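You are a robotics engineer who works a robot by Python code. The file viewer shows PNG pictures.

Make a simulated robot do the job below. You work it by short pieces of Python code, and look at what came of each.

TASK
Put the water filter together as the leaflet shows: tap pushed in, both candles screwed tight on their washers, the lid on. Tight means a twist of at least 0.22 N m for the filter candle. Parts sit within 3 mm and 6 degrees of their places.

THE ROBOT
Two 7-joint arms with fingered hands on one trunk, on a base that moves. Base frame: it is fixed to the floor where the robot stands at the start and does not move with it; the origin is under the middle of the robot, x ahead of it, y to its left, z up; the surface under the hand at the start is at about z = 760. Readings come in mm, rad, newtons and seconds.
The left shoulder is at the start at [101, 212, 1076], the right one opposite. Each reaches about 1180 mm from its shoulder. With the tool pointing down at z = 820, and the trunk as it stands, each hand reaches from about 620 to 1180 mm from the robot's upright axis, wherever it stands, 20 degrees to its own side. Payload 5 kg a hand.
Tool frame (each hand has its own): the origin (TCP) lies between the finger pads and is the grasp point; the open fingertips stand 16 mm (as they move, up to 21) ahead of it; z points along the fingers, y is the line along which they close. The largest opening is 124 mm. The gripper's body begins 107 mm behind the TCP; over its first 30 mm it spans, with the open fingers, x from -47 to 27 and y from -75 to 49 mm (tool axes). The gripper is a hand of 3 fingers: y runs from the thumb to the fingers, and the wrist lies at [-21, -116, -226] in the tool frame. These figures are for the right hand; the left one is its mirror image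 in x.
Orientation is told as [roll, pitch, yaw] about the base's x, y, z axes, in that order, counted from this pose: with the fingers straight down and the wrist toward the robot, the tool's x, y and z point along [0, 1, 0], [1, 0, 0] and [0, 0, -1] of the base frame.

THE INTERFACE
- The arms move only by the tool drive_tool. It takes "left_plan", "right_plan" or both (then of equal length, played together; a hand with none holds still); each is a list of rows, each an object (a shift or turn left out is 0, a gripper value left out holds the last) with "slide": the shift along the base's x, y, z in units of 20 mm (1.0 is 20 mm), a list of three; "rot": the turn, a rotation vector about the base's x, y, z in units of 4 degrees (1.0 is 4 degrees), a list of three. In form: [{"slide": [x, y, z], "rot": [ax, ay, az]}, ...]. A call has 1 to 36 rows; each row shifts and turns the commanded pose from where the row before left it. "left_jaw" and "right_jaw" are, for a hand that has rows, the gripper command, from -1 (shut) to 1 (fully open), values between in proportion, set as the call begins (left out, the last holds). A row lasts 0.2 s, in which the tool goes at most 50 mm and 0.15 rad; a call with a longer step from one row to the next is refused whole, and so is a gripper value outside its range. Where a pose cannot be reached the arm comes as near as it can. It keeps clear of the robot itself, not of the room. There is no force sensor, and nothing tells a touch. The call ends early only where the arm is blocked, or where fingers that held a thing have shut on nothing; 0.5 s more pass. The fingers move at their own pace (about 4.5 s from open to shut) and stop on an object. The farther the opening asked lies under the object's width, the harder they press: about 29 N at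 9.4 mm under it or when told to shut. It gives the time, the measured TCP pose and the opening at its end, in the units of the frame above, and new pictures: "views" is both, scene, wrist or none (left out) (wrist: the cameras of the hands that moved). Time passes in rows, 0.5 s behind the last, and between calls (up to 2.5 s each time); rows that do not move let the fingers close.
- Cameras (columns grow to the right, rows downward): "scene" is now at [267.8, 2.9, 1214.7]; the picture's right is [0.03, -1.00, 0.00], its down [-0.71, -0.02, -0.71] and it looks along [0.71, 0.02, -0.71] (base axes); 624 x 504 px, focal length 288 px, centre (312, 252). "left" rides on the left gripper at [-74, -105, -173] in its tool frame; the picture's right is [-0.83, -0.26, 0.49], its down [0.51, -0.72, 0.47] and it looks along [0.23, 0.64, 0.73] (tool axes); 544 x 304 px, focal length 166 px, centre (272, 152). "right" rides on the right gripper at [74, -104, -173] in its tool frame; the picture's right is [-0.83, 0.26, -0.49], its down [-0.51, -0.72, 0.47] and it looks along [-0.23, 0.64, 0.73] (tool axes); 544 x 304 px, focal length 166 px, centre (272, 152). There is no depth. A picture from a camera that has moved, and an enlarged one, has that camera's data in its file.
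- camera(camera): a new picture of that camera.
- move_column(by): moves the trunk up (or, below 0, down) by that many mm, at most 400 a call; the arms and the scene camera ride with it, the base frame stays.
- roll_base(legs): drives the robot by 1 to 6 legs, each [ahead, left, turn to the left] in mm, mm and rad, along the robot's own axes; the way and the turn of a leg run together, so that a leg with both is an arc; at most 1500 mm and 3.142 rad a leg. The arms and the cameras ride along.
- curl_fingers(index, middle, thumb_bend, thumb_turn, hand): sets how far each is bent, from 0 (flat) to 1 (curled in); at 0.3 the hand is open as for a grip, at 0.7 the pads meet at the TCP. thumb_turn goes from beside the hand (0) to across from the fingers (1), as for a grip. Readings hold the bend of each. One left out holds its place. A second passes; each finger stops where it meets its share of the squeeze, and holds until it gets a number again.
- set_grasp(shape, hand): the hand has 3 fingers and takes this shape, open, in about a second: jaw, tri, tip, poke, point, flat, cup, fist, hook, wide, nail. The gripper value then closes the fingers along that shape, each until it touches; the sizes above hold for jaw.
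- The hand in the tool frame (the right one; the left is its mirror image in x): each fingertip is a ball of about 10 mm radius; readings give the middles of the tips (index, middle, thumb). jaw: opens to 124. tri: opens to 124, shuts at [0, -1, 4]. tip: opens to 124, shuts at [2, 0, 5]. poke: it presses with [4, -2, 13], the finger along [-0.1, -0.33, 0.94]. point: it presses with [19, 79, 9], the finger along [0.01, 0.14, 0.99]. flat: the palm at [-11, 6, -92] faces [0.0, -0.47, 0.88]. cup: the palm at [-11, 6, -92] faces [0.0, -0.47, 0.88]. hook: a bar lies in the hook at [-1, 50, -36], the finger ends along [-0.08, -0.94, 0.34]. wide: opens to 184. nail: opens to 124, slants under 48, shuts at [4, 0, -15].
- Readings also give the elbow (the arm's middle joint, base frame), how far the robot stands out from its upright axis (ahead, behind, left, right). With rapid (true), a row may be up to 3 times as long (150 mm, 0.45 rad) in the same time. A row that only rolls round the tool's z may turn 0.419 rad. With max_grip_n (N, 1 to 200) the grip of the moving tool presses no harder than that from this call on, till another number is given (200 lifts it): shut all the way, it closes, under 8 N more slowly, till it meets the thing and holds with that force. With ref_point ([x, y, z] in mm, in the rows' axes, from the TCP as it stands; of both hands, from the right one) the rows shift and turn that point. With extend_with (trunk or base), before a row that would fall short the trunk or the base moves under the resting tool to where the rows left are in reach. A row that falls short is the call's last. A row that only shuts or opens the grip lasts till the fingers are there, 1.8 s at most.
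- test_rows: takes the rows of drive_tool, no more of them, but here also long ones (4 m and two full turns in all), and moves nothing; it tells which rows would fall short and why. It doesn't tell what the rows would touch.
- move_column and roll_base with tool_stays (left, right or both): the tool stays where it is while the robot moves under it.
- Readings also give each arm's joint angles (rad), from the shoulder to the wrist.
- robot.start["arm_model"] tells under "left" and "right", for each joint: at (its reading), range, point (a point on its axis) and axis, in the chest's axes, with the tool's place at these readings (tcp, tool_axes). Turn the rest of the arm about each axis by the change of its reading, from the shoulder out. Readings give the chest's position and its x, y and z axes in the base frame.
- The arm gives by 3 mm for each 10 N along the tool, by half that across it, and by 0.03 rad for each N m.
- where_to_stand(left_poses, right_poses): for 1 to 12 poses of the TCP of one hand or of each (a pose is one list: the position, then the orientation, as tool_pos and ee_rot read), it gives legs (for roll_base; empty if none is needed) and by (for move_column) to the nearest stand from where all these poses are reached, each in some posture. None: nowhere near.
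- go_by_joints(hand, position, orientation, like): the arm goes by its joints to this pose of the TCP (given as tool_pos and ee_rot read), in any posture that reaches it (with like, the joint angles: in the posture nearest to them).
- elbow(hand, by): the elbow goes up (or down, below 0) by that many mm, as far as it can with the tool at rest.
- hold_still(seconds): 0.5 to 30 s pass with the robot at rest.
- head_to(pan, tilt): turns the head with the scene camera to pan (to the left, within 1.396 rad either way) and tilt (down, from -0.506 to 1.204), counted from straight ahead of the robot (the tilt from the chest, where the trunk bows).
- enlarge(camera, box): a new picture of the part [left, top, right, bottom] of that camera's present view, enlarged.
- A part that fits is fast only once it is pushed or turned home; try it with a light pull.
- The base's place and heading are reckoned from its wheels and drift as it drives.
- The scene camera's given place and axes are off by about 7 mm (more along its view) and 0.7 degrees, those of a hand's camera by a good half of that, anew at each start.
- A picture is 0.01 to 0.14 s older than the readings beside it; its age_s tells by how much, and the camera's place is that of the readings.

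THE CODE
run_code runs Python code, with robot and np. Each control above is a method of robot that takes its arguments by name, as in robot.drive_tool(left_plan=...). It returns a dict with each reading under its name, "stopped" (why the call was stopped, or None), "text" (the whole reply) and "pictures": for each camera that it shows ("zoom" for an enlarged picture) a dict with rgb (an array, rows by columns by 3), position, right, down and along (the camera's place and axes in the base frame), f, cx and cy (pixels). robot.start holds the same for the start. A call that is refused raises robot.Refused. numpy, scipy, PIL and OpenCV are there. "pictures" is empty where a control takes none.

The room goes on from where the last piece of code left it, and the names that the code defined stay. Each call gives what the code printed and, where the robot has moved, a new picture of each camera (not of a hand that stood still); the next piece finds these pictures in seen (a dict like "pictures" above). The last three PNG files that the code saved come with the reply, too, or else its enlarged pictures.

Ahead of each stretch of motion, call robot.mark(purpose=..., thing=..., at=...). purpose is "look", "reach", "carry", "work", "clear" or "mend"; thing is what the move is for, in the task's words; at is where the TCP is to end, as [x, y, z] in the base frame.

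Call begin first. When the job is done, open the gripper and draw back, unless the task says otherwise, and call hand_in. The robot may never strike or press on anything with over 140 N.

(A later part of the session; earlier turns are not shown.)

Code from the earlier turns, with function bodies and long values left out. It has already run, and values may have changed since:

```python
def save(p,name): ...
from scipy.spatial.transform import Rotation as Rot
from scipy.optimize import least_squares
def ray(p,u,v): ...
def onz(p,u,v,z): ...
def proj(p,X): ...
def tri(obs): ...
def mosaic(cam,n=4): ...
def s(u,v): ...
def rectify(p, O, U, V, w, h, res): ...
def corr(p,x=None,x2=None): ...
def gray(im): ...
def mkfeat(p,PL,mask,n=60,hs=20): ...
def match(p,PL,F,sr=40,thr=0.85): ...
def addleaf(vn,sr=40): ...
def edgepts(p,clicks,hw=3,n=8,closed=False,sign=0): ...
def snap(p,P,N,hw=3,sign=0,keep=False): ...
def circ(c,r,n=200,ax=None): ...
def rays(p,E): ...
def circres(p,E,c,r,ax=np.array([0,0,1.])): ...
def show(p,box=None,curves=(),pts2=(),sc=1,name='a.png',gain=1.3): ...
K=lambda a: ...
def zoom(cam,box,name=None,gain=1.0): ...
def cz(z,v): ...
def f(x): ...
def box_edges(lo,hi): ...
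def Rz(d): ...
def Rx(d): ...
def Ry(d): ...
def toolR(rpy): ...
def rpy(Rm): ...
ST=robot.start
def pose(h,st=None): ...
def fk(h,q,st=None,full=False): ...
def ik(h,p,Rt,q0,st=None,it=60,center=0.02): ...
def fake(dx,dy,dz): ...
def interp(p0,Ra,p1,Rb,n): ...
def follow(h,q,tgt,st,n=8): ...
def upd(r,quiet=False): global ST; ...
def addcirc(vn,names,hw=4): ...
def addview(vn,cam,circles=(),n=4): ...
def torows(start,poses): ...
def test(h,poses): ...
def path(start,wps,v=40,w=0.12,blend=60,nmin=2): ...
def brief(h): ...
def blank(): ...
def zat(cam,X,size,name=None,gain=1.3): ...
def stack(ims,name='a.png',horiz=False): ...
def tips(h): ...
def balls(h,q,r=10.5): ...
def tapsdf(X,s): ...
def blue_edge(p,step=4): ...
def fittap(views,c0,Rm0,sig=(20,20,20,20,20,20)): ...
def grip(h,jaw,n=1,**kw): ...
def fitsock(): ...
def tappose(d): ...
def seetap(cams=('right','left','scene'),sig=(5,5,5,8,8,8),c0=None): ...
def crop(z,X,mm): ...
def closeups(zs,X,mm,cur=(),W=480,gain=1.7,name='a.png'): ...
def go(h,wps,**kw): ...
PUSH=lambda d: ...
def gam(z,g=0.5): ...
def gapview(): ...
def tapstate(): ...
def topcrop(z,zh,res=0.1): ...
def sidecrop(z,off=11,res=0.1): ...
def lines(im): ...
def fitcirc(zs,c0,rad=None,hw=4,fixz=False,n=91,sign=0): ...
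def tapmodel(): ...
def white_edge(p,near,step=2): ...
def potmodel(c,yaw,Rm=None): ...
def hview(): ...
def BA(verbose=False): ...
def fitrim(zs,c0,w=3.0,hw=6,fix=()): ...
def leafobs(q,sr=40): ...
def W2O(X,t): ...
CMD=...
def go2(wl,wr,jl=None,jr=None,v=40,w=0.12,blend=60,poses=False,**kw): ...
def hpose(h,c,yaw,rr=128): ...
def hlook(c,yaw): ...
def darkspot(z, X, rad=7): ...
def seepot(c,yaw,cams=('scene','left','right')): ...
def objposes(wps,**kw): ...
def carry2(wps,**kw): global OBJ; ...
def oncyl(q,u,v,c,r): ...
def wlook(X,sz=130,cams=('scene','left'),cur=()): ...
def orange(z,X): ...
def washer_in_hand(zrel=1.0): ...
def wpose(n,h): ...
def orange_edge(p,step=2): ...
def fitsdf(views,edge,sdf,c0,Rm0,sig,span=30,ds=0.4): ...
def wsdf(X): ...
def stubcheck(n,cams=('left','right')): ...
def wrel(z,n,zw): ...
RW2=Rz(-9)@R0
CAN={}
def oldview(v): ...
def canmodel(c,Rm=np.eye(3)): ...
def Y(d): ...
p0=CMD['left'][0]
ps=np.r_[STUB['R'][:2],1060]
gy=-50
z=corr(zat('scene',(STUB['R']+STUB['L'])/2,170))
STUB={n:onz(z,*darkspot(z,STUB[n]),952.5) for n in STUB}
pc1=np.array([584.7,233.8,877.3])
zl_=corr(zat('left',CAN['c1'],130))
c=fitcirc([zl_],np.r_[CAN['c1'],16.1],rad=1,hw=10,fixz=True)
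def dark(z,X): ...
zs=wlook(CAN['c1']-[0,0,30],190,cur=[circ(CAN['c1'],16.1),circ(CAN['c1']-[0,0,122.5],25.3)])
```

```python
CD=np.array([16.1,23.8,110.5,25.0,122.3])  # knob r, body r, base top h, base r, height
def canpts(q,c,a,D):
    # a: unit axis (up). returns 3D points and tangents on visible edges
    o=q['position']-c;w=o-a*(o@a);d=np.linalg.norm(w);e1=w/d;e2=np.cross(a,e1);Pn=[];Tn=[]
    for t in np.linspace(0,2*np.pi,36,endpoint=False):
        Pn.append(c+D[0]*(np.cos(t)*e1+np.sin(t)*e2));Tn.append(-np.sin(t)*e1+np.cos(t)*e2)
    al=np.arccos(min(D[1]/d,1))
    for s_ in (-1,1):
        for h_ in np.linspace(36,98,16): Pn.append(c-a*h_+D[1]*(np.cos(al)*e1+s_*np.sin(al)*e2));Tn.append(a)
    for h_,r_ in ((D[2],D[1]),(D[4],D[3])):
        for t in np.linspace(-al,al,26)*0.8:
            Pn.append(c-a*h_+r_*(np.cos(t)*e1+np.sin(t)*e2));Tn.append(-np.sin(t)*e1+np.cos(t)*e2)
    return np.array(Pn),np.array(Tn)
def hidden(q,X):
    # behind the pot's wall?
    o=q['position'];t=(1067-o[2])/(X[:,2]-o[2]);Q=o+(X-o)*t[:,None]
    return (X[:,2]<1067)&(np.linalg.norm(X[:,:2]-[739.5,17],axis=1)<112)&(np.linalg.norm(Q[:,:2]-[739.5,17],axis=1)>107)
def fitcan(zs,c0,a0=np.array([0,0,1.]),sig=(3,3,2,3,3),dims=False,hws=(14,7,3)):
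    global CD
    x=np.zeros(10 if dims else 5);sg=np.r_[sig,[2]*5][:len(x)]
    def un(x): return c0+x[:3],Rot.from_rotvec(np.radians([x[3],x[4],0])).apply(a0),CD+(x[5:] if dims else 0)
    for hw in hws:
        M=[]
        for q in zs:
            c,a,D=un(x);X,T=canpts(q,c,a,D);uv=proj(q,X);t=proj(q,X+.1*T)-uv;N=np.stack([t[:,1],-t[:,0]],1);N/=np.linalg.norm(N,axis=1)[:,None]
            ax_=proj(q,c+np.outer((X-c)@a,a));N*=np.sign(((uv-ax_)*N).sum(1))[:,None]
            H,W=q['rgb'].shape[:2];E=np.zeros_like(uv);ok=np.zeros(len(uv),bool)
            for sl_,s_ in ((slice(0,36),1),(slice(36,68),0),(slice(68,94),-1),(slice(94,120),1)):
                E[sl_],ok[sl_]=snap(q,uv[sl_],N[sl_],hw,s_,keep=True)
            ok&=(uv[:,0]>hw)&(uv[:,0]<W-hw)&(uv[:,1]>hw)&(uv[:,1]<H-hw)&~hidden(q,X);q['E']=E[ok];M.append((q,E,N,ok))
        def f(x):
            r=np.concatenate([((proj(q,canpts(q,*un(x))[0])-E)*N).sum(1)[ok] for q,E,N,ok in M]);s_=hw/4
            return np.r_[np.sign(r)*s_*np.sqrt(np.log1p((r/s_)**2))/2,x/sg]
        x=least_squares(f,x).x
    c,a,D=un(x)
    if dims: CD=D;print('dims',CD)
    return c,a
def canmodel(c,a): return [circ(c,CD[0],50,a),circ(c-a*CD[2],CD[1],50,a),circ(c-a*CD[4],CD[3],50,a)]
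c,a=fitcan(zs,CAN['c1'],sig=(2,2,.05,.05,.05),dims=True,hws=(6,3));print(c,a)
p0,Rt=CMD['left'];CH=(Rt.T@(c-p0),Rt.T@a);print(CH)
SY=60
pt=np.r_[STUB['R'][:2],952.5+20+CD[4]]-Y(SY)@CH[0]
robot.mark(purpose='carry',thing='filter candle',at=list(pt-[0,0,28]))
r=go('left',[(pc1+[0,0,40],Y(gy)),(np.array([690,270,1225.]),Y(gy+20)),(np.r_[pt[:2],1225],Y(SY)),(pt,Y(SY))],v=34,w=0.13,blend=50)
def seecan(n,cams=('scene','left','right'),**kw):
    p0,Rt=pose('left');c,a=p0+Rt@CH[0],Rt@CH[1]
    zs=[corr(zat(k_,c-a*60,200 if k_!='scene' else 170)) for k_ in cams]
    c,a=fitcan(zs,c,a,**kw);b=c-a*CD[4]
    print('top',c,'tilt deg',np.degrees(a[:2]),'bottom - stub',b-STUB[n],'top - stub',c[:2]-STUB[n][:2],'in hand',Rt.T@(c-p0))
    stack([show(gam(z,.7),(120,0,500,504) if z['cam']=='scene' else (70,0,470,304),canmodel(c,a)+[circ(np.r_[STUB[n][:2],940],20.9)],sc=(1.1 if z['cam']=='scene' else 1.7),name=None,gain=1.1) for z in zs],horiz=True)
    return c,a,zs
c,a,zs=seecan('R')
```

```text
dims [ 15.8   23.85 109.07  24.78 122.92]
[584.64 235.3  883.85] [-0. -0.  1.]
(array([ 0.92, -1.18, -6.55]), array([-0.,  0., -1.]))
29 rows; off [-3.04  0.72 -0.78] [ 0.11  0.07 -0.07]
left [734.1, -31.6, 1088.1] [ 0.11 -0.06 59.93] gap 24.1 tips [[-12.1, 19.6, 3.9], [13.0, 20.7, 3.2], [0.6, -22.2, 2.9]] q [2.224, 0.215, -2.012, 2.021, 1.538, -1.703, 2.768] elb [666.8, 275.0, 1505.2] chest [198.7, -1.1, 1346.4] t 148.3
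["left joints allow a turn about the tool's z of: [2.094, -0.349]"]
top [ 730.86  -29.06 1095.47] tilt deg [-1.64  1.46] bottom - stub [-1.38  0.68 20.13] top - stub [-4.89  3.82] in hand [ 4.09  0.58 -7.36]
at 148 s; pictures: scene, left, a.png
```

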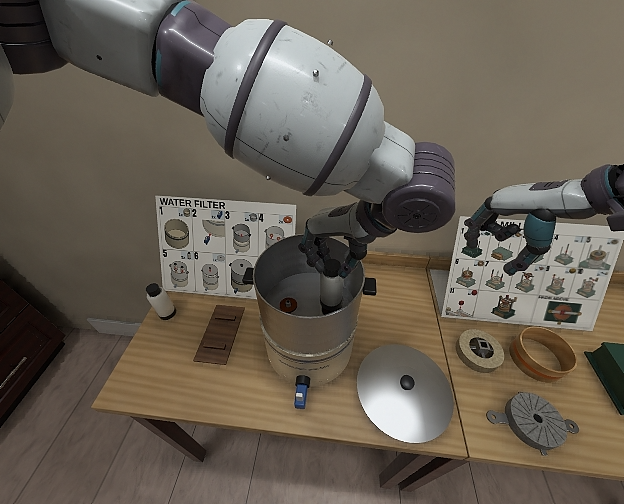

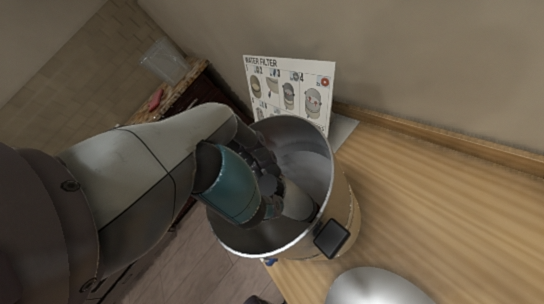

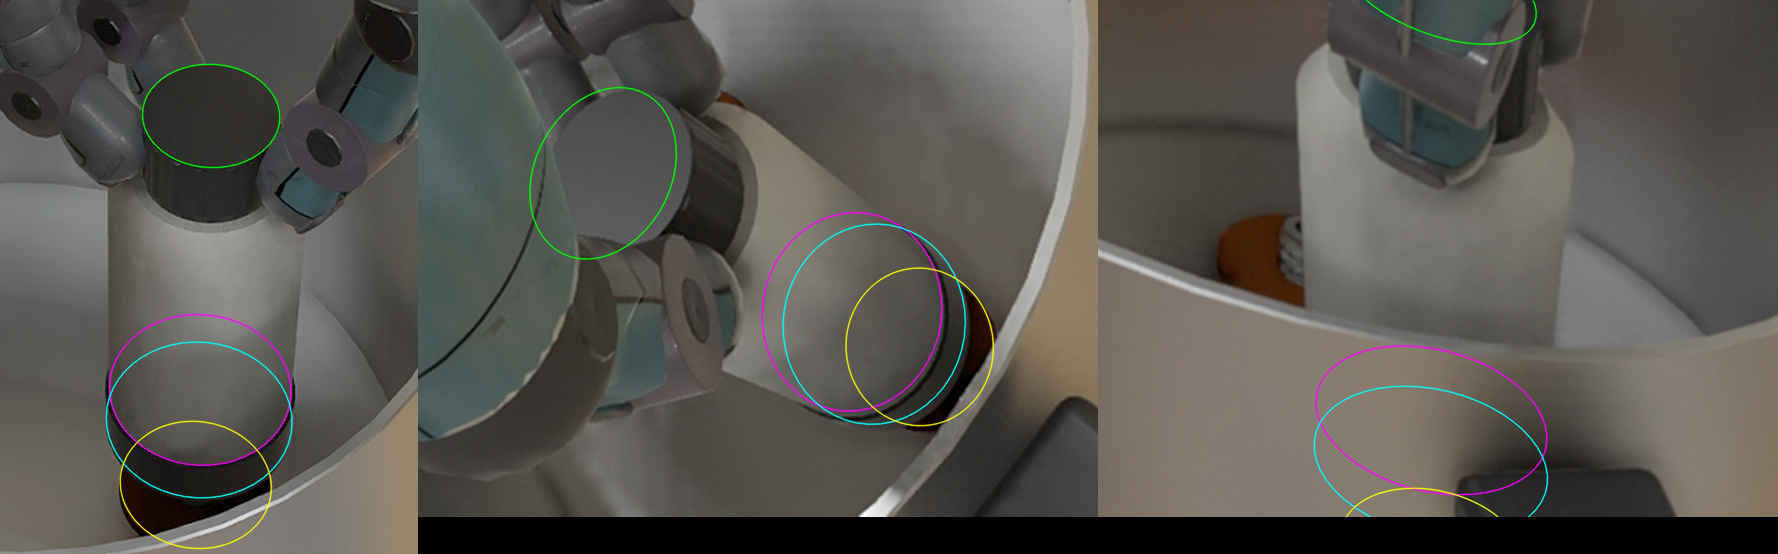

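```python
zg=[gam(z,.6) for z in zs]
for z in zg: z.pop('blur',None)
for cs in (zg[:2],zg):
    c2,a2=fitcan(cs,c+[1.5,0,-1.7],a,sig=(3,3,3,2,2),hws=(7,4,2.5));print(c2,np.degrees(a2[:2]),c2-a2*CD[4]-STUB['R'])
stack([show(z,(120,0,500,504) if z['cam']=='scene' else (70,0,470,304),canmodel(c2,a2),[z['E']],sc=(1.1 if z['cam']=='scene' else 1.7),name=None,gain=1.1) for z in zg],horiz=True)
def upright(c,a,n,h):
    p0,Rt=CMD['left'];Rr=Rot.from_rotvec(np.cross(a,[0,0,1])).as_matrix()
    b=c-a*CD[4];return STUB[n]+[0,0,h]+Rr@(p0-b),Rr@Rt
def stroke(p,Rt,n,ang,dz,step=10):
    N=int(np.ceil(abs(ang)/step))+2;sp=np.minimum(1,np.minimum(np.arange(1,N+1),np.arange(N,0,-1))/3);ts=np.cumsum(sp)/sp.sum();o=np.r_[STUB[n][:2],p[2]]
    return [(o+Rz(-ang*t)@(p-o)+[0,0,dz*t],Rz(-ang*t)@Rt) for t in ts]
t=upright(c2,a2,'R',-8)
test('left',[t]+stroke(*t,'R',290,-3))
```

```text
[ 731.41  -29.12 1094.9 ] [-1.51  1.42] [-1.1   0.71 19.56]
[ 730.7   -29.03 1095.56] [-1.71  1.47] [-1.38  0.69 20.23]
every row is in reach
left fingertips at the last pose, as now bent (base frame): [[739.0, -6.0, 1054.0], [719.0, -21.0, 1055.0], [757.0, -47.0, 1055.0]]
at 148 s; pictures: scene, a.png
```

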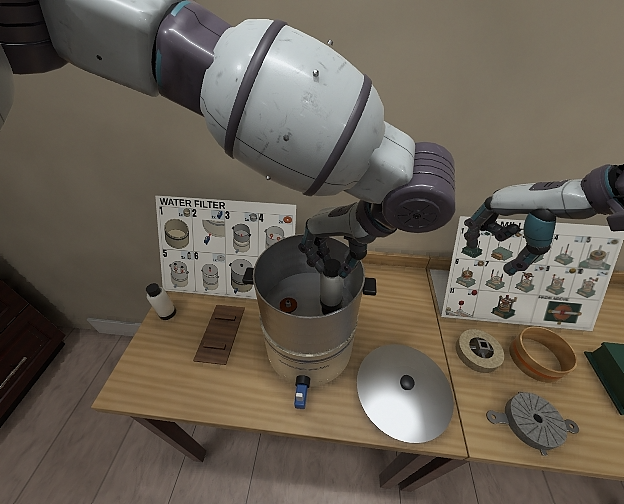

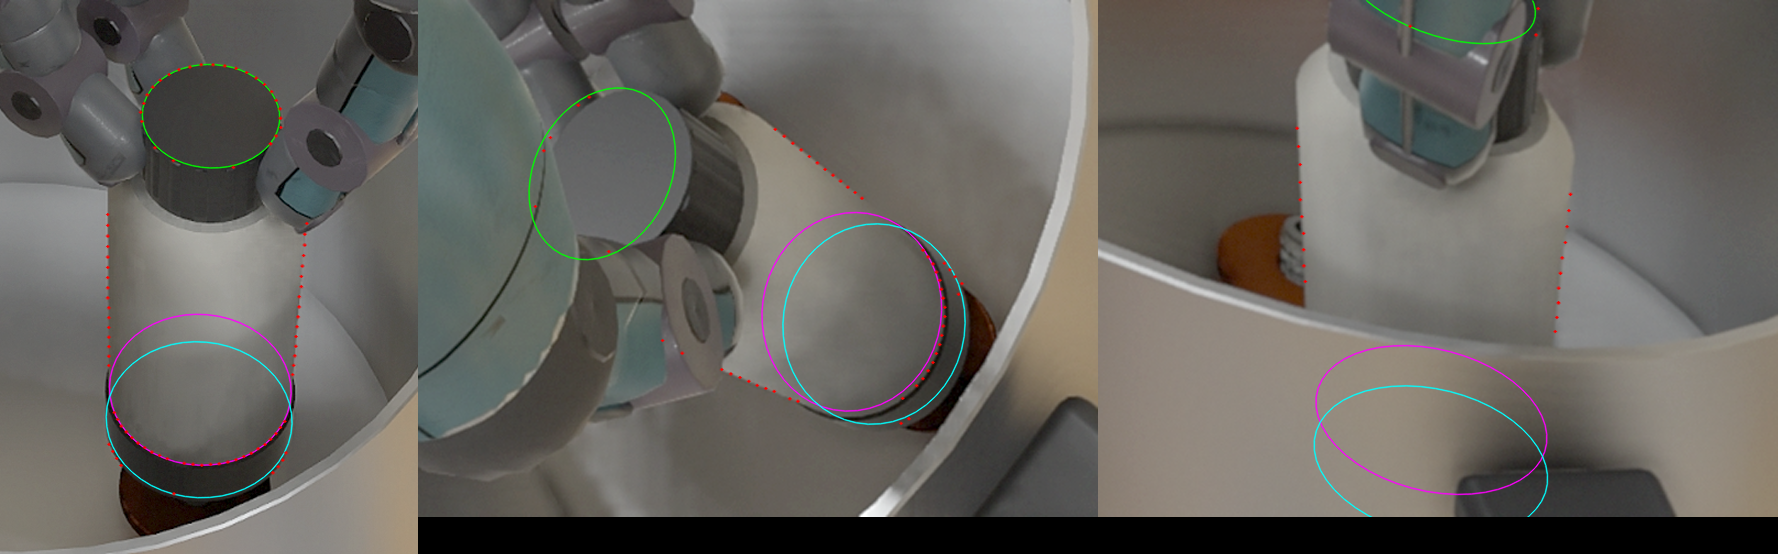

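```python
a=np.array([np.radians(-1.3),np.radians(1.3),1]);a/=np.linalg.norm(a);c=STUB['R']+[-0.5,0.7,18.7]+a*CD[4]
p0,Rt=pose('left');CH=(np.array([1.5,0.6,-6.5]),Rt.T@a)
t=upright(c,a,'R',4)
r=go('left',[t,(t[0]-[0,0,6],t[1])],v=5,blend=2)
def seecan(n,cams=('scene','left'),start=None,**kw):
    p0,Rt=pose('left');c,a=start or (p0+Rt@CH[0],Rt@CH[1])
    zs=[gam(corr(zat(k_,c-a*60,200 if k_!='scene' else 170)),.65) for k_ in cams];ims=[];out=[]
    for z in zs:
        c1,a1=fitcan([z],c,a,sig=(3,3,.02,2,2),hws=(12,6,3));b=c1-a1*CD[4];out.append((c1,a1))
        print(z['cam'],'top z',round(c1[2],1),'tilt',np.degrees(a1[:2]),'bottom - stub',b-STUB[n],'top - stub',c1[:2]-STUB[n][:2],'in hand',Rt.T@(c1-p0))
        ims.append(show(z,(120,0,500,504) if z['cam']=='scene' else (70,0,470,304),canmodel(c1,a1)+[circ(np.r_[STUB[n][:2],940],20.9)],sc=(1.1 if z['cam']=='scene' else 1.7),name=None,gain=1.2))
    stack(ims,horiz=True)
    return out,zs
out,zs=seecan('R')
```

```text
7 rows; off [-2.7   0.79 -0.27] [ 0.17 -0.36 -0.01]
left [737.6, -34.9, 1067.8] [ 1.55 -0.8  59.99] gap 24.1 tips [[-12.1, 19.6, 3.9], [13.0, 20.7, 3.2], [0.6, -22.2, 2.9]] q [2.194, 0.188, -2.03, 1.986, 1.529, -1.707, 2.756] elb [672.2, 264.9, 1490.5] chest [199.2, -1.0, 1346.3] t 149.8
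["left joints allow a turn about the tool's z of: [2.094, -0.349]"]
scene top z 1074.3 tilt [-0.47  0.08] bottom - stub [ 1.73  0.01 -1.07] top - stub [0.72 0.18] in hand [ 2.25  1.43 -6.47]
left top z 1074.3 tilt [1.13 0.04] bottom - stub [-0.18 -1.79 -1.05] top - stub [ 2.25 -1.71] in hand [-0.01  0.56 -6.54]
at 150 s; pictures: scene, left, a.png
```

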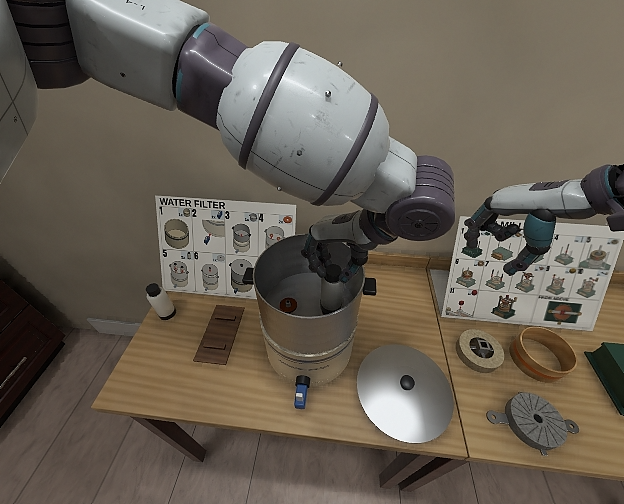

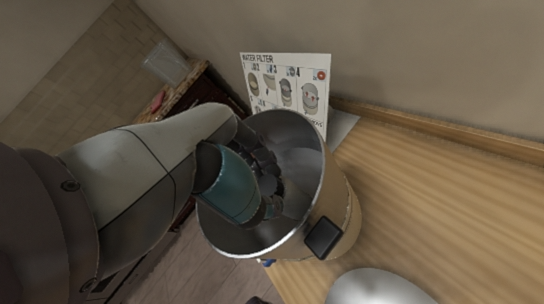

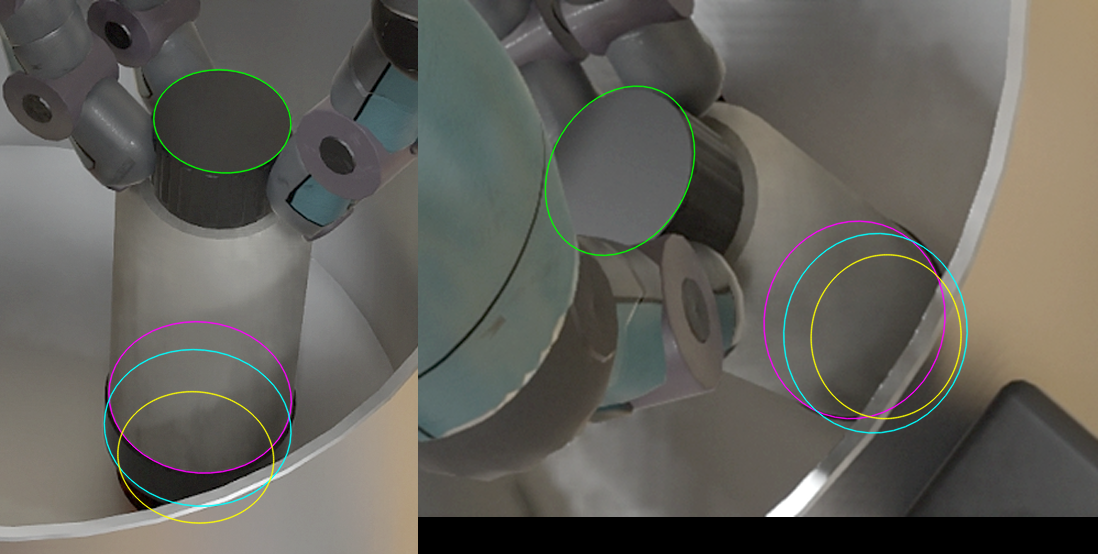

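```python
p0,Rt=CMD['left']
r=go('left',[(p0+[-0.8,0.3,-8],Rt)],v=3)
out,zs=seecan('R')
```

```text
5 rows; off [-2.1  -1.11  2.43] [ 0.27 -0.42 -0.01]
left [737.4, -36.5, 1062.5] [ 1.55 -0.92 59.99] gap 23.0 tips [[-11.8, 19.2, 4.7], [11.7, 21.0, 4.4], [0.6, -22.2, 2.9]] q [2.183, 0.183, -2.035, 1.983, 1.52, -1.707, 2.763] elb [673.6, 264.2, 1484.8] chest [198.4, -0.7, 1346.5] t 151.3
["left joints allow a turn about the tool's z of: [2.094, -0.349]"]
scene top z 1069.0 tilt [-0.81  0.01] bottom - stub [ 1.44 -0.44 -6.37] top - stub [-0.29 -0.42] in hand [ 3.46  1.9  -6.43]
left top z 1069.0 tilt [ 0.79 -0.28] bottom - stub [-0.15 -1.75 -6.36] top - stub [ 1.55 -2.36] in hand [ 0.9   1.14 -6.51]
at 151 s; pictures: scene, left, a.png
```

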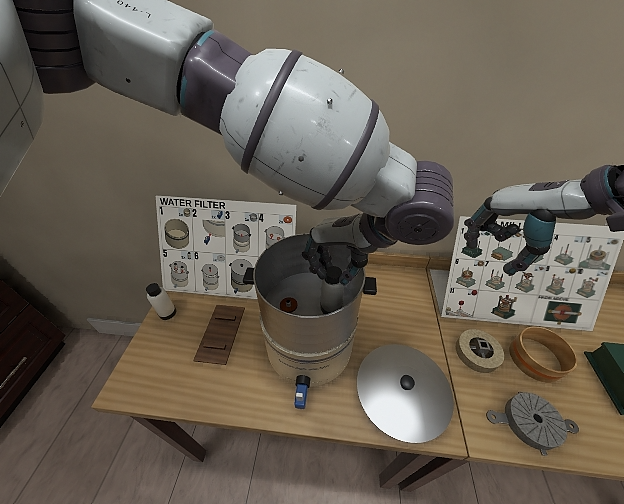

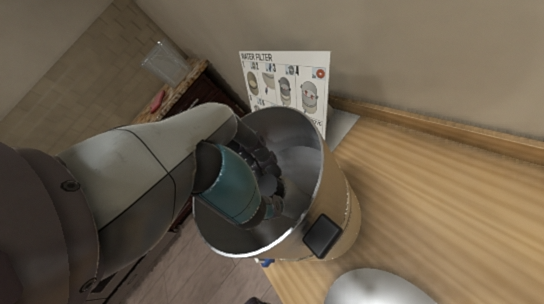

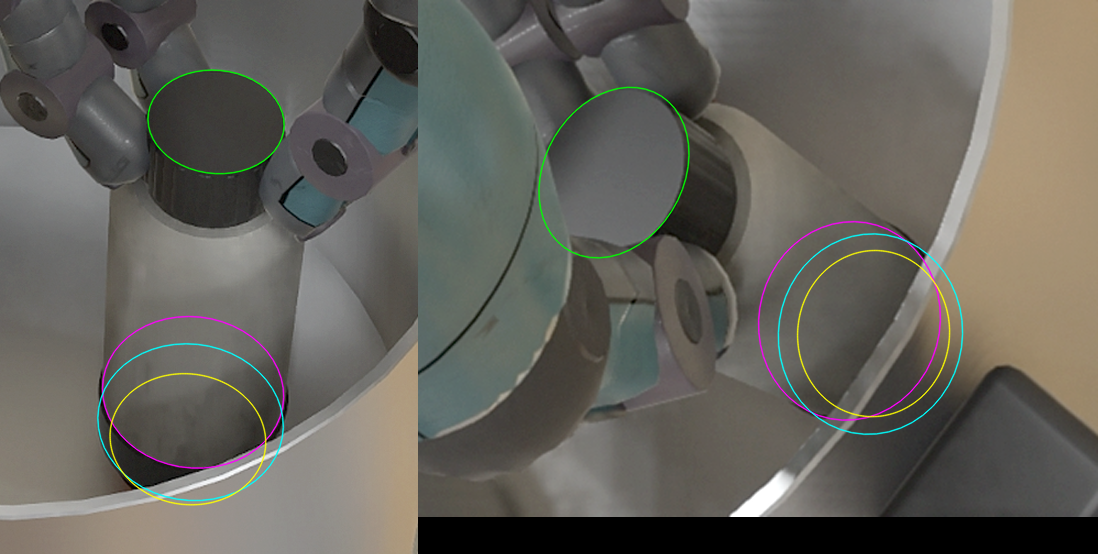

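```python
def screw(ang,dz,drift=(0,0),off=(1.2,0.8),step=8,**kw):
    p,Rt=CMD['left'];o=p+Rt@[off[0],off[1],0];o[2]=p[2]
    N=int(np.ceil(abs(ang)/step))+2;sp=np.minimum(1,np.minimum(np.arange(1,N+1),np.arange(N,0,-1))/3);ts=np.cumsum(sp)/sp.sum()
    ps=[(o+Rz(-ang*t)@(p-o)+np.r_[drift,dz]*t,Rz(-ang*t)@Rt) for t in ts];rows=torows(CMD['left'],ps)
    for i in range(0,len(rows),36):
        r=upd(robot.drive_tool(left_plan=rows[i:i+36],**kw),True)
        if r['stopped']: break
    p1,Rm=pose('left');print(len(rows),'rows; off',p1-ps[-1][0],np.degrees(Rot.from_matrix(Rm@ps[-1][1].T).as_rotvec()));brief('left')
    print([l for l in r['text'].split('\n') if l.split(':')[0] not in robot.start])
    CMD['left']=ps[-1] if not r['stopped'] else pose('left');return r
robot.mark(purpose='work',thing='filter candle',at=list(CMD['left'][0]-[0,0,4]))
r=screw(100,-0.8,(-1.7,0.5))
out,zs=seecan('R',('left','right'))
```

```text
15 rows; off [-1.68  0.5   2.03] [-0.08 -0.36  0.19]
left [734.1, -33.5, 1061.3] [  1.95  -0.8  -39.82] gap 22.5 tips [[-11.6, 20.3, 4.7], [13.2, 20.4, 3.6], [0.0, -22.0, 3.4]] q [2.286, 0.553, -2.203, 2.244, 0.881, -0.759, 1.347] elb [610.2, 434.7, 1504.6] chest [200.8, 0.4, 1347.0] t 154.6
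["left joints allow a turn about the tool's z of: [0.524, -1.92]"]
left top z 1067.9 tilt [-0.73  0.04] bottom - stub [ 3.12 -1.45 -7.56] top - stub [ 1.54 -1.36] in hand [ 1.7   3.02 -6.46]
right top z 1067.9 tilt [ 0.78 -0.78] bottom - stub [-2.06  0.01 -7.55] top - stub [-0.39 -1.67] in hand [ 0.22  1.73 -6.53]
at 155 s; pictures: scene, left, a.png
```

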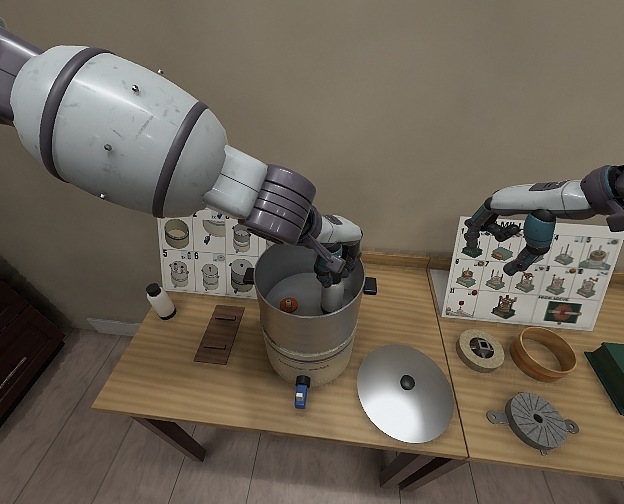

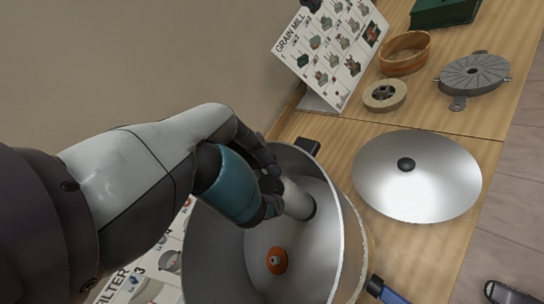

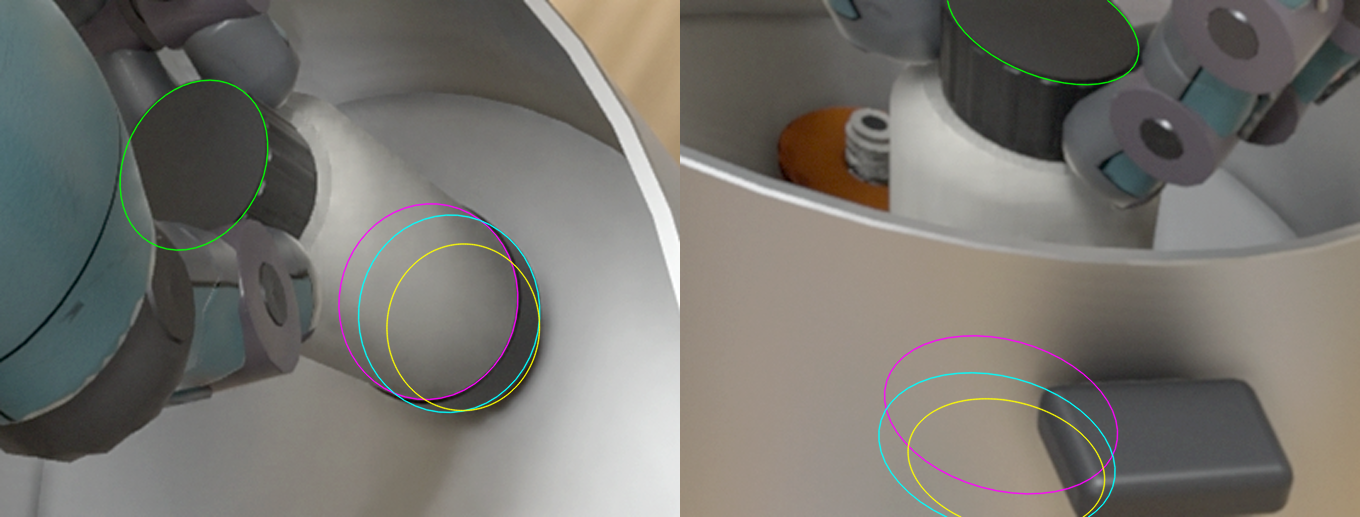

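```python
def gauge(n,z0,cams=('scene','right')):
    ims=[];res=[]
    for k_ in cams:
        c=np.r_[STUB[n][:2],z0];z=gam(corr(zat(k_,c-[0,0,55 if k_!='right' else 20],170)),.65)
        c1,a1=fitcan([z],c,sig=(.3,.3,5,.1,.1),hws=(10,5,3));print(k_,'top z',round(c1[2],2),c1[:2]-c[:2]);res.append(c1[2])
        ims.append(show(z,(120,0,500,504) if k_=='scene' else (120,30,420,304),canmodel(c1,a1),sc=(1 if k_=='scene' else 1.7),name=None,gain=1.2))
    p0,Rt=pose('left');z=gam(zoom('left',[238,166,306,204]),.55);ims.append(z['rgb'][:,100:480])
    stack(ims,horiz=True);return res
def stubpos(n):
    z=corr(zat('scene',STUB[n],120));return onz(z,*darkspot(z,STUB[n]),952.5)-STUB[n]
gauge('R',1068);print('left stub moved',stubpos('L'))
r=screw(170,-2.0,(0,0),step=6)
gauge('R',1066);print('left stub moved',stubpos('L'))
```

```text
scene top z 1069.9 [-0.01 -0.3 ]
right top z 1067.59 [-0.22  0.07]
left stub moved [ 0.25 -0.5   0.  ]
31 rows; off [-0.36 -0.75  2.13] [-0.16  0.07  0.58]
left [738.1, -33.7, 1059.4] [  1.95  -0.46 150.57] gap 24.1 tips [[-12.0, 18.0, 4.3], [12.1, 20.2, 4.5], [0.5, -23.2, 3.4]] q [1.92, 0.283, -1.798, 1.604, 2.135, -1.808, -2.346] elb [688.8, 306.3, 1369.9] chest [200.5, -0.0, 1347.0] t 161.0
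["left joints allow a turn about the tool's z of: [0.873, -2.269]"]
scene top z 1067.7 [-0.02 -0.24]
right top z 1066.74 [-0.17  0.05]
left stub moved [ 0.27 -0.45  0.  ]
at 161 s; pictures: scene, left, a.png
```

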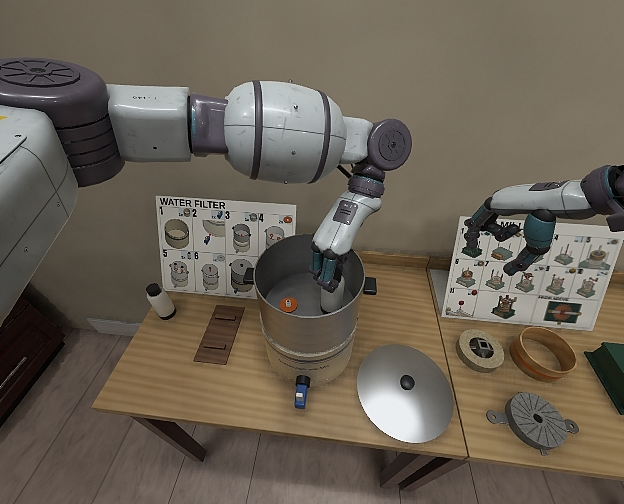

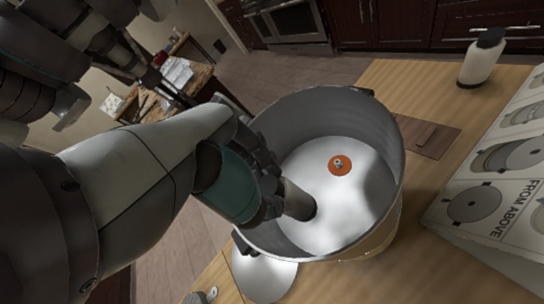

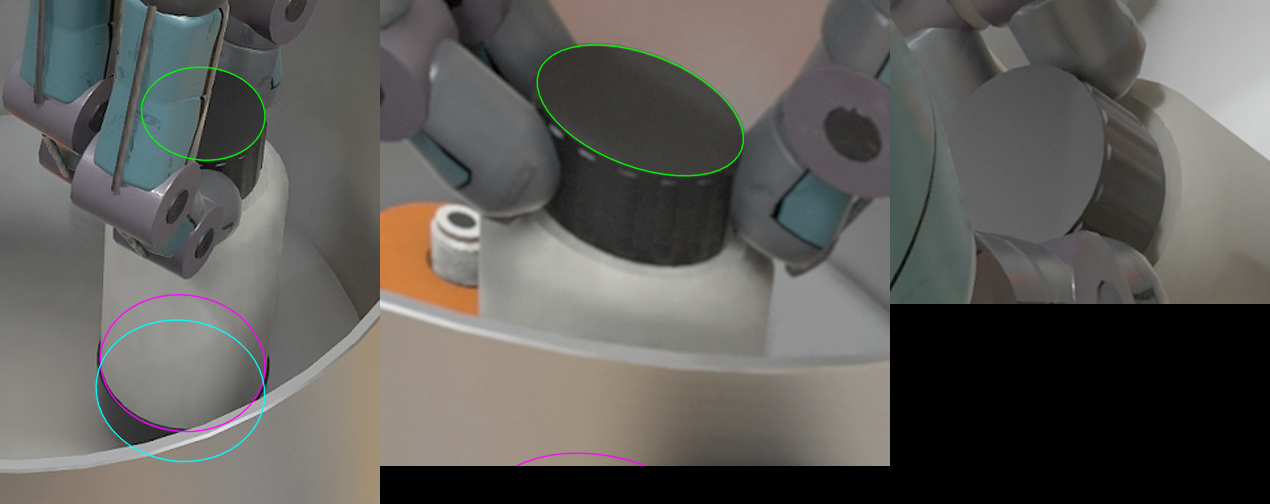

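```python
r=screw(35,-0.3,step=8)
pl_=pose('left')
r=grip('left',-0.25)
print('spring back deg',np.degrees(Rot.from_matrix(pose('left')[1]@pl_[1].T).as_rotvec()),pose('left')[0]-pl_[0])
gauge('R',1066);print('left stub moved',stubpos('L'))
```

```text
7 rows; off [-0.99 -0.19  3.13] [-0.01  0.25  0.52]
left [737.6, -34.0, 1060.1] [  2.01  -0.57 115.51] gap 24.1 tips [[-12.0, 18.0, 4.3], [12.1, 20.2, 4.5], [-0.7, -22.5, 3.4]] q [2.007, 0.204, -1.883, 1.696, 1.939, -1.892, -2.822] elb [691.6, 268.9, 1408.5] chest [200.3, -2.6, 1345.5] t 162.6
["left joints allow a turn about the tool's z of: [0.175, -2.967]"]
left [736.1, -33.2, 1055.4] [  1.89  -0.57 115.34] gap 48.1 tips [[-11.7, 32.8, 4.9], [11.7, 33.7, 4.6], [0.0, -33.7, 3.1]] q [2.004, 0.204, -1.887, 1.698, 1.936, -1.887, -2.82] elb [694.0, 269.3, 1406.3] chest [200.3, -2.4, 1345.4] t 164.0
["left joints allow a turn about the tool's z of: [0.175, -2.967]"]
spring back deg [ 0.05 -0.1  -0.17] [-1.5  0.8 -4.7]
scene top z 1067.37 [-0.03 -0.32]
right top z 1066.56 [-0.27  0.1 ]
left stub moved [ 0.32 -0.46  0.  ]
at 164 s; pictures: scene, left, a.png
```

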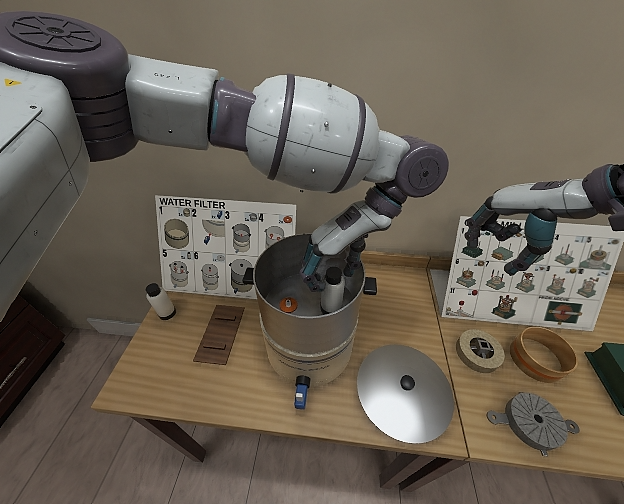

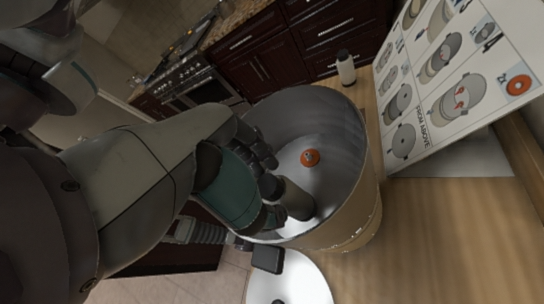

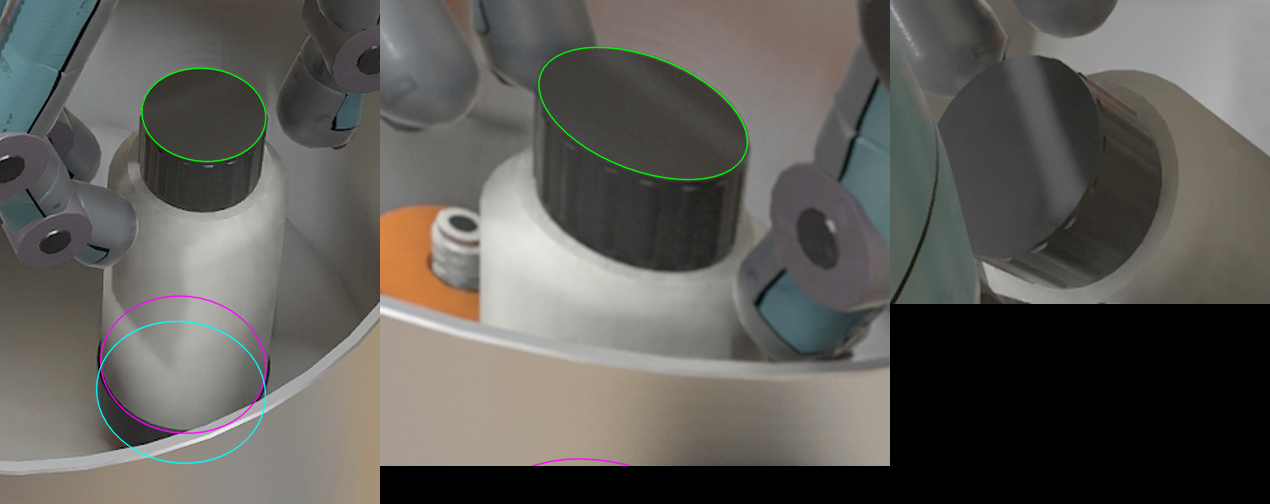

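```python
z=corr(zat('scene',STUB['L'],120));cw,_=fitsdf([z],orange_edge,wsdf,np.r_[STUB['L'][:2]+[.3,-.45],940],np.eye(3),np.array([.01,1,5,.01,.01,1.]));print('washer top',cw)
def wind(center,y0,y1,step=17,**kw):
    p,Rt=CMD['left'];ps=[(p+(center-p)*.5,interp(p,Rt,p,Y(y0+11),2)[0][1]),(center,Y(y0+11))]
    N=int(np.ceil((y1-y0-11)/step))+1;sp=np.minimum(1,np.minimum(np.arange(2,N+2),np.arange(N,0,-1))/3)
    ps+=[(center,Y(y0+11+(y1-y0-11)*t)) for t in np.cumsum(sp)/sp.sum()]
    r=upd(robot.drive_tool(left_plan=torows(CMD['left'],ps),**kw),True)
    p1,Rm=pose('left');print(len(ps),'rows; off',p1-ps[-1][0],np.degrees(Rot.from_matrix(Rm@ps[-1][1].T).as_rotvec()));brief('left')
    print([l for l in r['text'].split('\n') if l.split(':')[0] not in robot.start])
    CMD['left']=ps[-1] if not r['stopped'] else pose('left');return r
cen=np.r_[STUB['R'][:2]+[2.3,-0.5],1060.7]
robot.mark(purpose='reach',thing='filter candle',at=list(cen))
r=wind(cen,-245,60)
if not r['stopped'] and abs(np.degrees(ST['left_ee_rot'][2])-60)<2:
    r=grip('left',-1,max_grip_n=18)
gauge('R',1067);print('left stub moved',stubpos('L'))
```

```text
inliers 0.53 tilt [-0.  0.]
washer top [744.28  66.35 939.53]
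21 rows; off [-1.95  0.08 -1.3 ] [-0.04 -0.31 -0.01]
left [736.1, -33.3, 1059.4] [-0.29 -0.11 59.99] gap 48.0 tips [[-11.7, 32.8, 4.9], [11.3, 32.2, 5.2], [0.0, -33.7, 3.1]] q [2.159, 0.215, -2.011, 2.012, 1.477, -1.717, 2.791] elb [675.8, 280.8, 1472.3] chest [200.2, -2.8, 1345.6] t 170.0
["left joints allow a turn about the tool's z of: [2.094, -0.349]"]
left [736.2, -33.4, 1059.9] [-0.23 -0.29 59.99] gap 24.6 tips [[-12.2, 18.6, 4.2], [13.0, 21.7, 5.6], [0.2, -24.4, 2.8]] q [2.161, 0.211, -2.011, 2.012, 1.478, -1.721, 2.793] elb [677.5, 275.6, 1475.6] chest [200.3, -2.6, 1345.5] t 172.1
["left joints allow a turn about the tool's z of: [2.094, -0.349]"]
scene top z 1067.37 [-0.03 -0.23]
right top z 1066.72 [-0.08  0.03]
left stub moved [ 0.24 -0.45  0.  ]
at 172 s; pictures: scene, left, a.png
```

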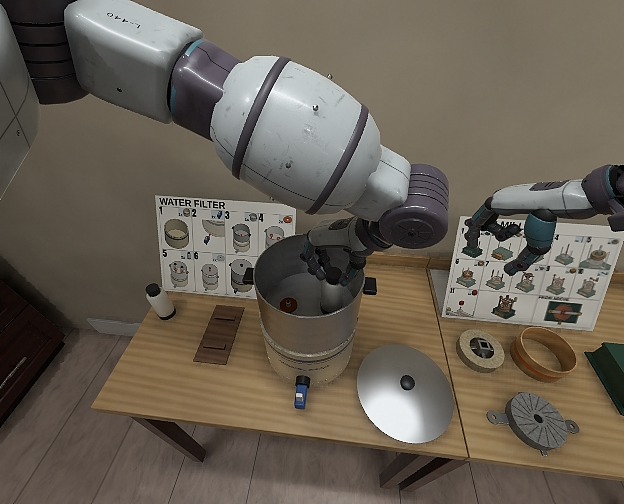

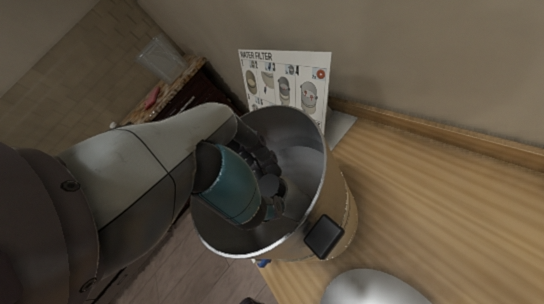

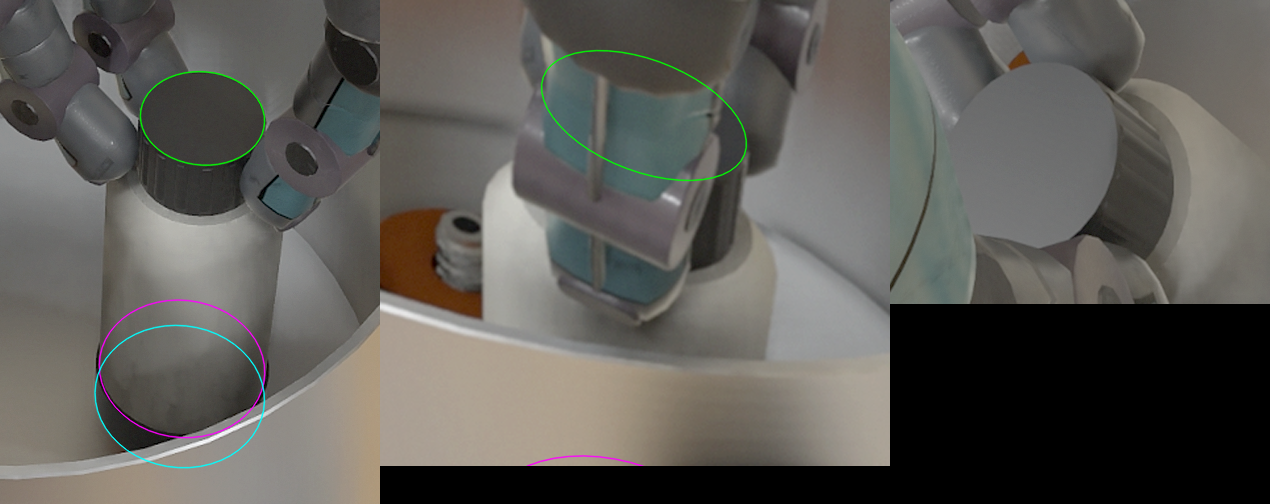

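```python
robot.mark(purpose='work',thing='filter candle',at=list(CMD['left'][0]-[0,0,4]))
r=screw(170,-2.4,(-0.5,0),off=(0,0),step=9)
gauge('R',1065.3);print('left stub moved',stubpos('L'))
```

```text
21 rows; off [-0.95 -1.32  0.1 ] [-0.97  0.17  0.11]
left [736.6, -34.7, 1058.4] [   0.17   -0.97 -109.89] gap 23.9 tips [[-12.7, 19.0, 5.3], [12.3, 21.4, 5.8], [0.2, -24.4, 3.3]] q [1.984, 0.637, -1.881, 1.895, 2.149, -0.852, -0.939] elb [623.8, 465.4, 1389.6] chest [199.6, -1.2, 1347.0] t 176.7
["left joints allow a turn about the tool's z of: [2.618, -0.524]"]
scene top z 1065.93 [-0.01 -0.01]
right top z 1065.61 [-0.07  0.03]
left stub moved [ 0.04 -0.12  0.  ]
at 177 s; pictures: scene, left, a.png
```

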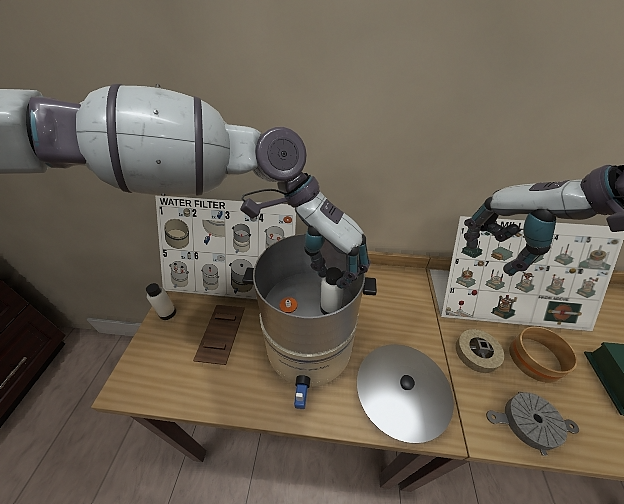

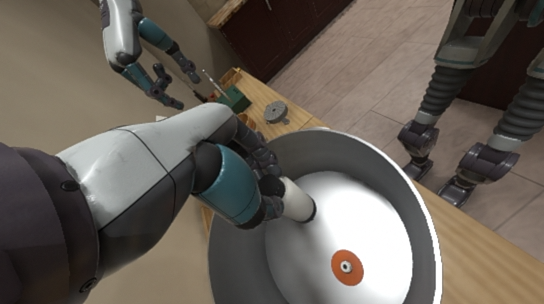

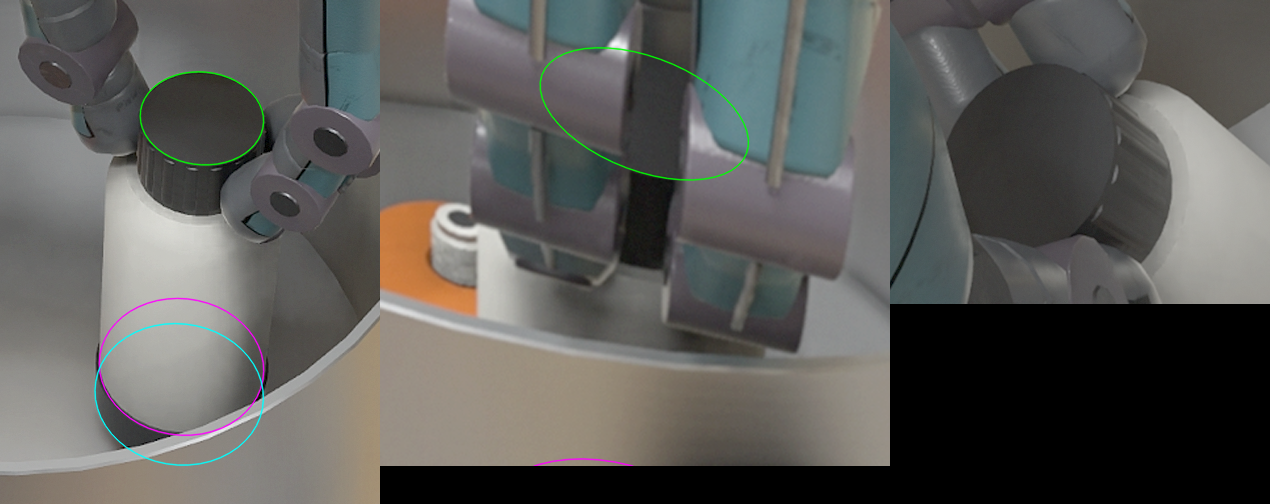

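```python
r=screw(135,-1.2,(0.3,0),off=(0,0),step=10)
gauge('R',1064.8);print('left stub moved',stubpos('L'))
```

```text
16 rows; off [-2.65 -0.02  1.1 ] [0.4  0.5  0.11]
left [735.2, -33.4, 1058.2] [  0.29  -0.57 115.11] gap 24.9 tips [[-12.7, 19.0, 5.3], [13.1, 20.5, 4.3], [-0.6, -24.6, 2.8]] q [1.995, 0.202, -1.874, 1.712, 1.913, -1.901, -2.794] elb [693.0, 267.3, 1405.7] chest [199.8, -0.9, 1346.6] t 180.3
["left joints allow a turn about the tool's z of: [0.175, -2.967]"]
scene top z 1065.31 [-0.03 -0.16]
right top z 1065.13 [-0.29  0.13]
left stub moved [ 0.14 -0.26  0.  ]
at 180 s; pictures: scene, left, a.png
```

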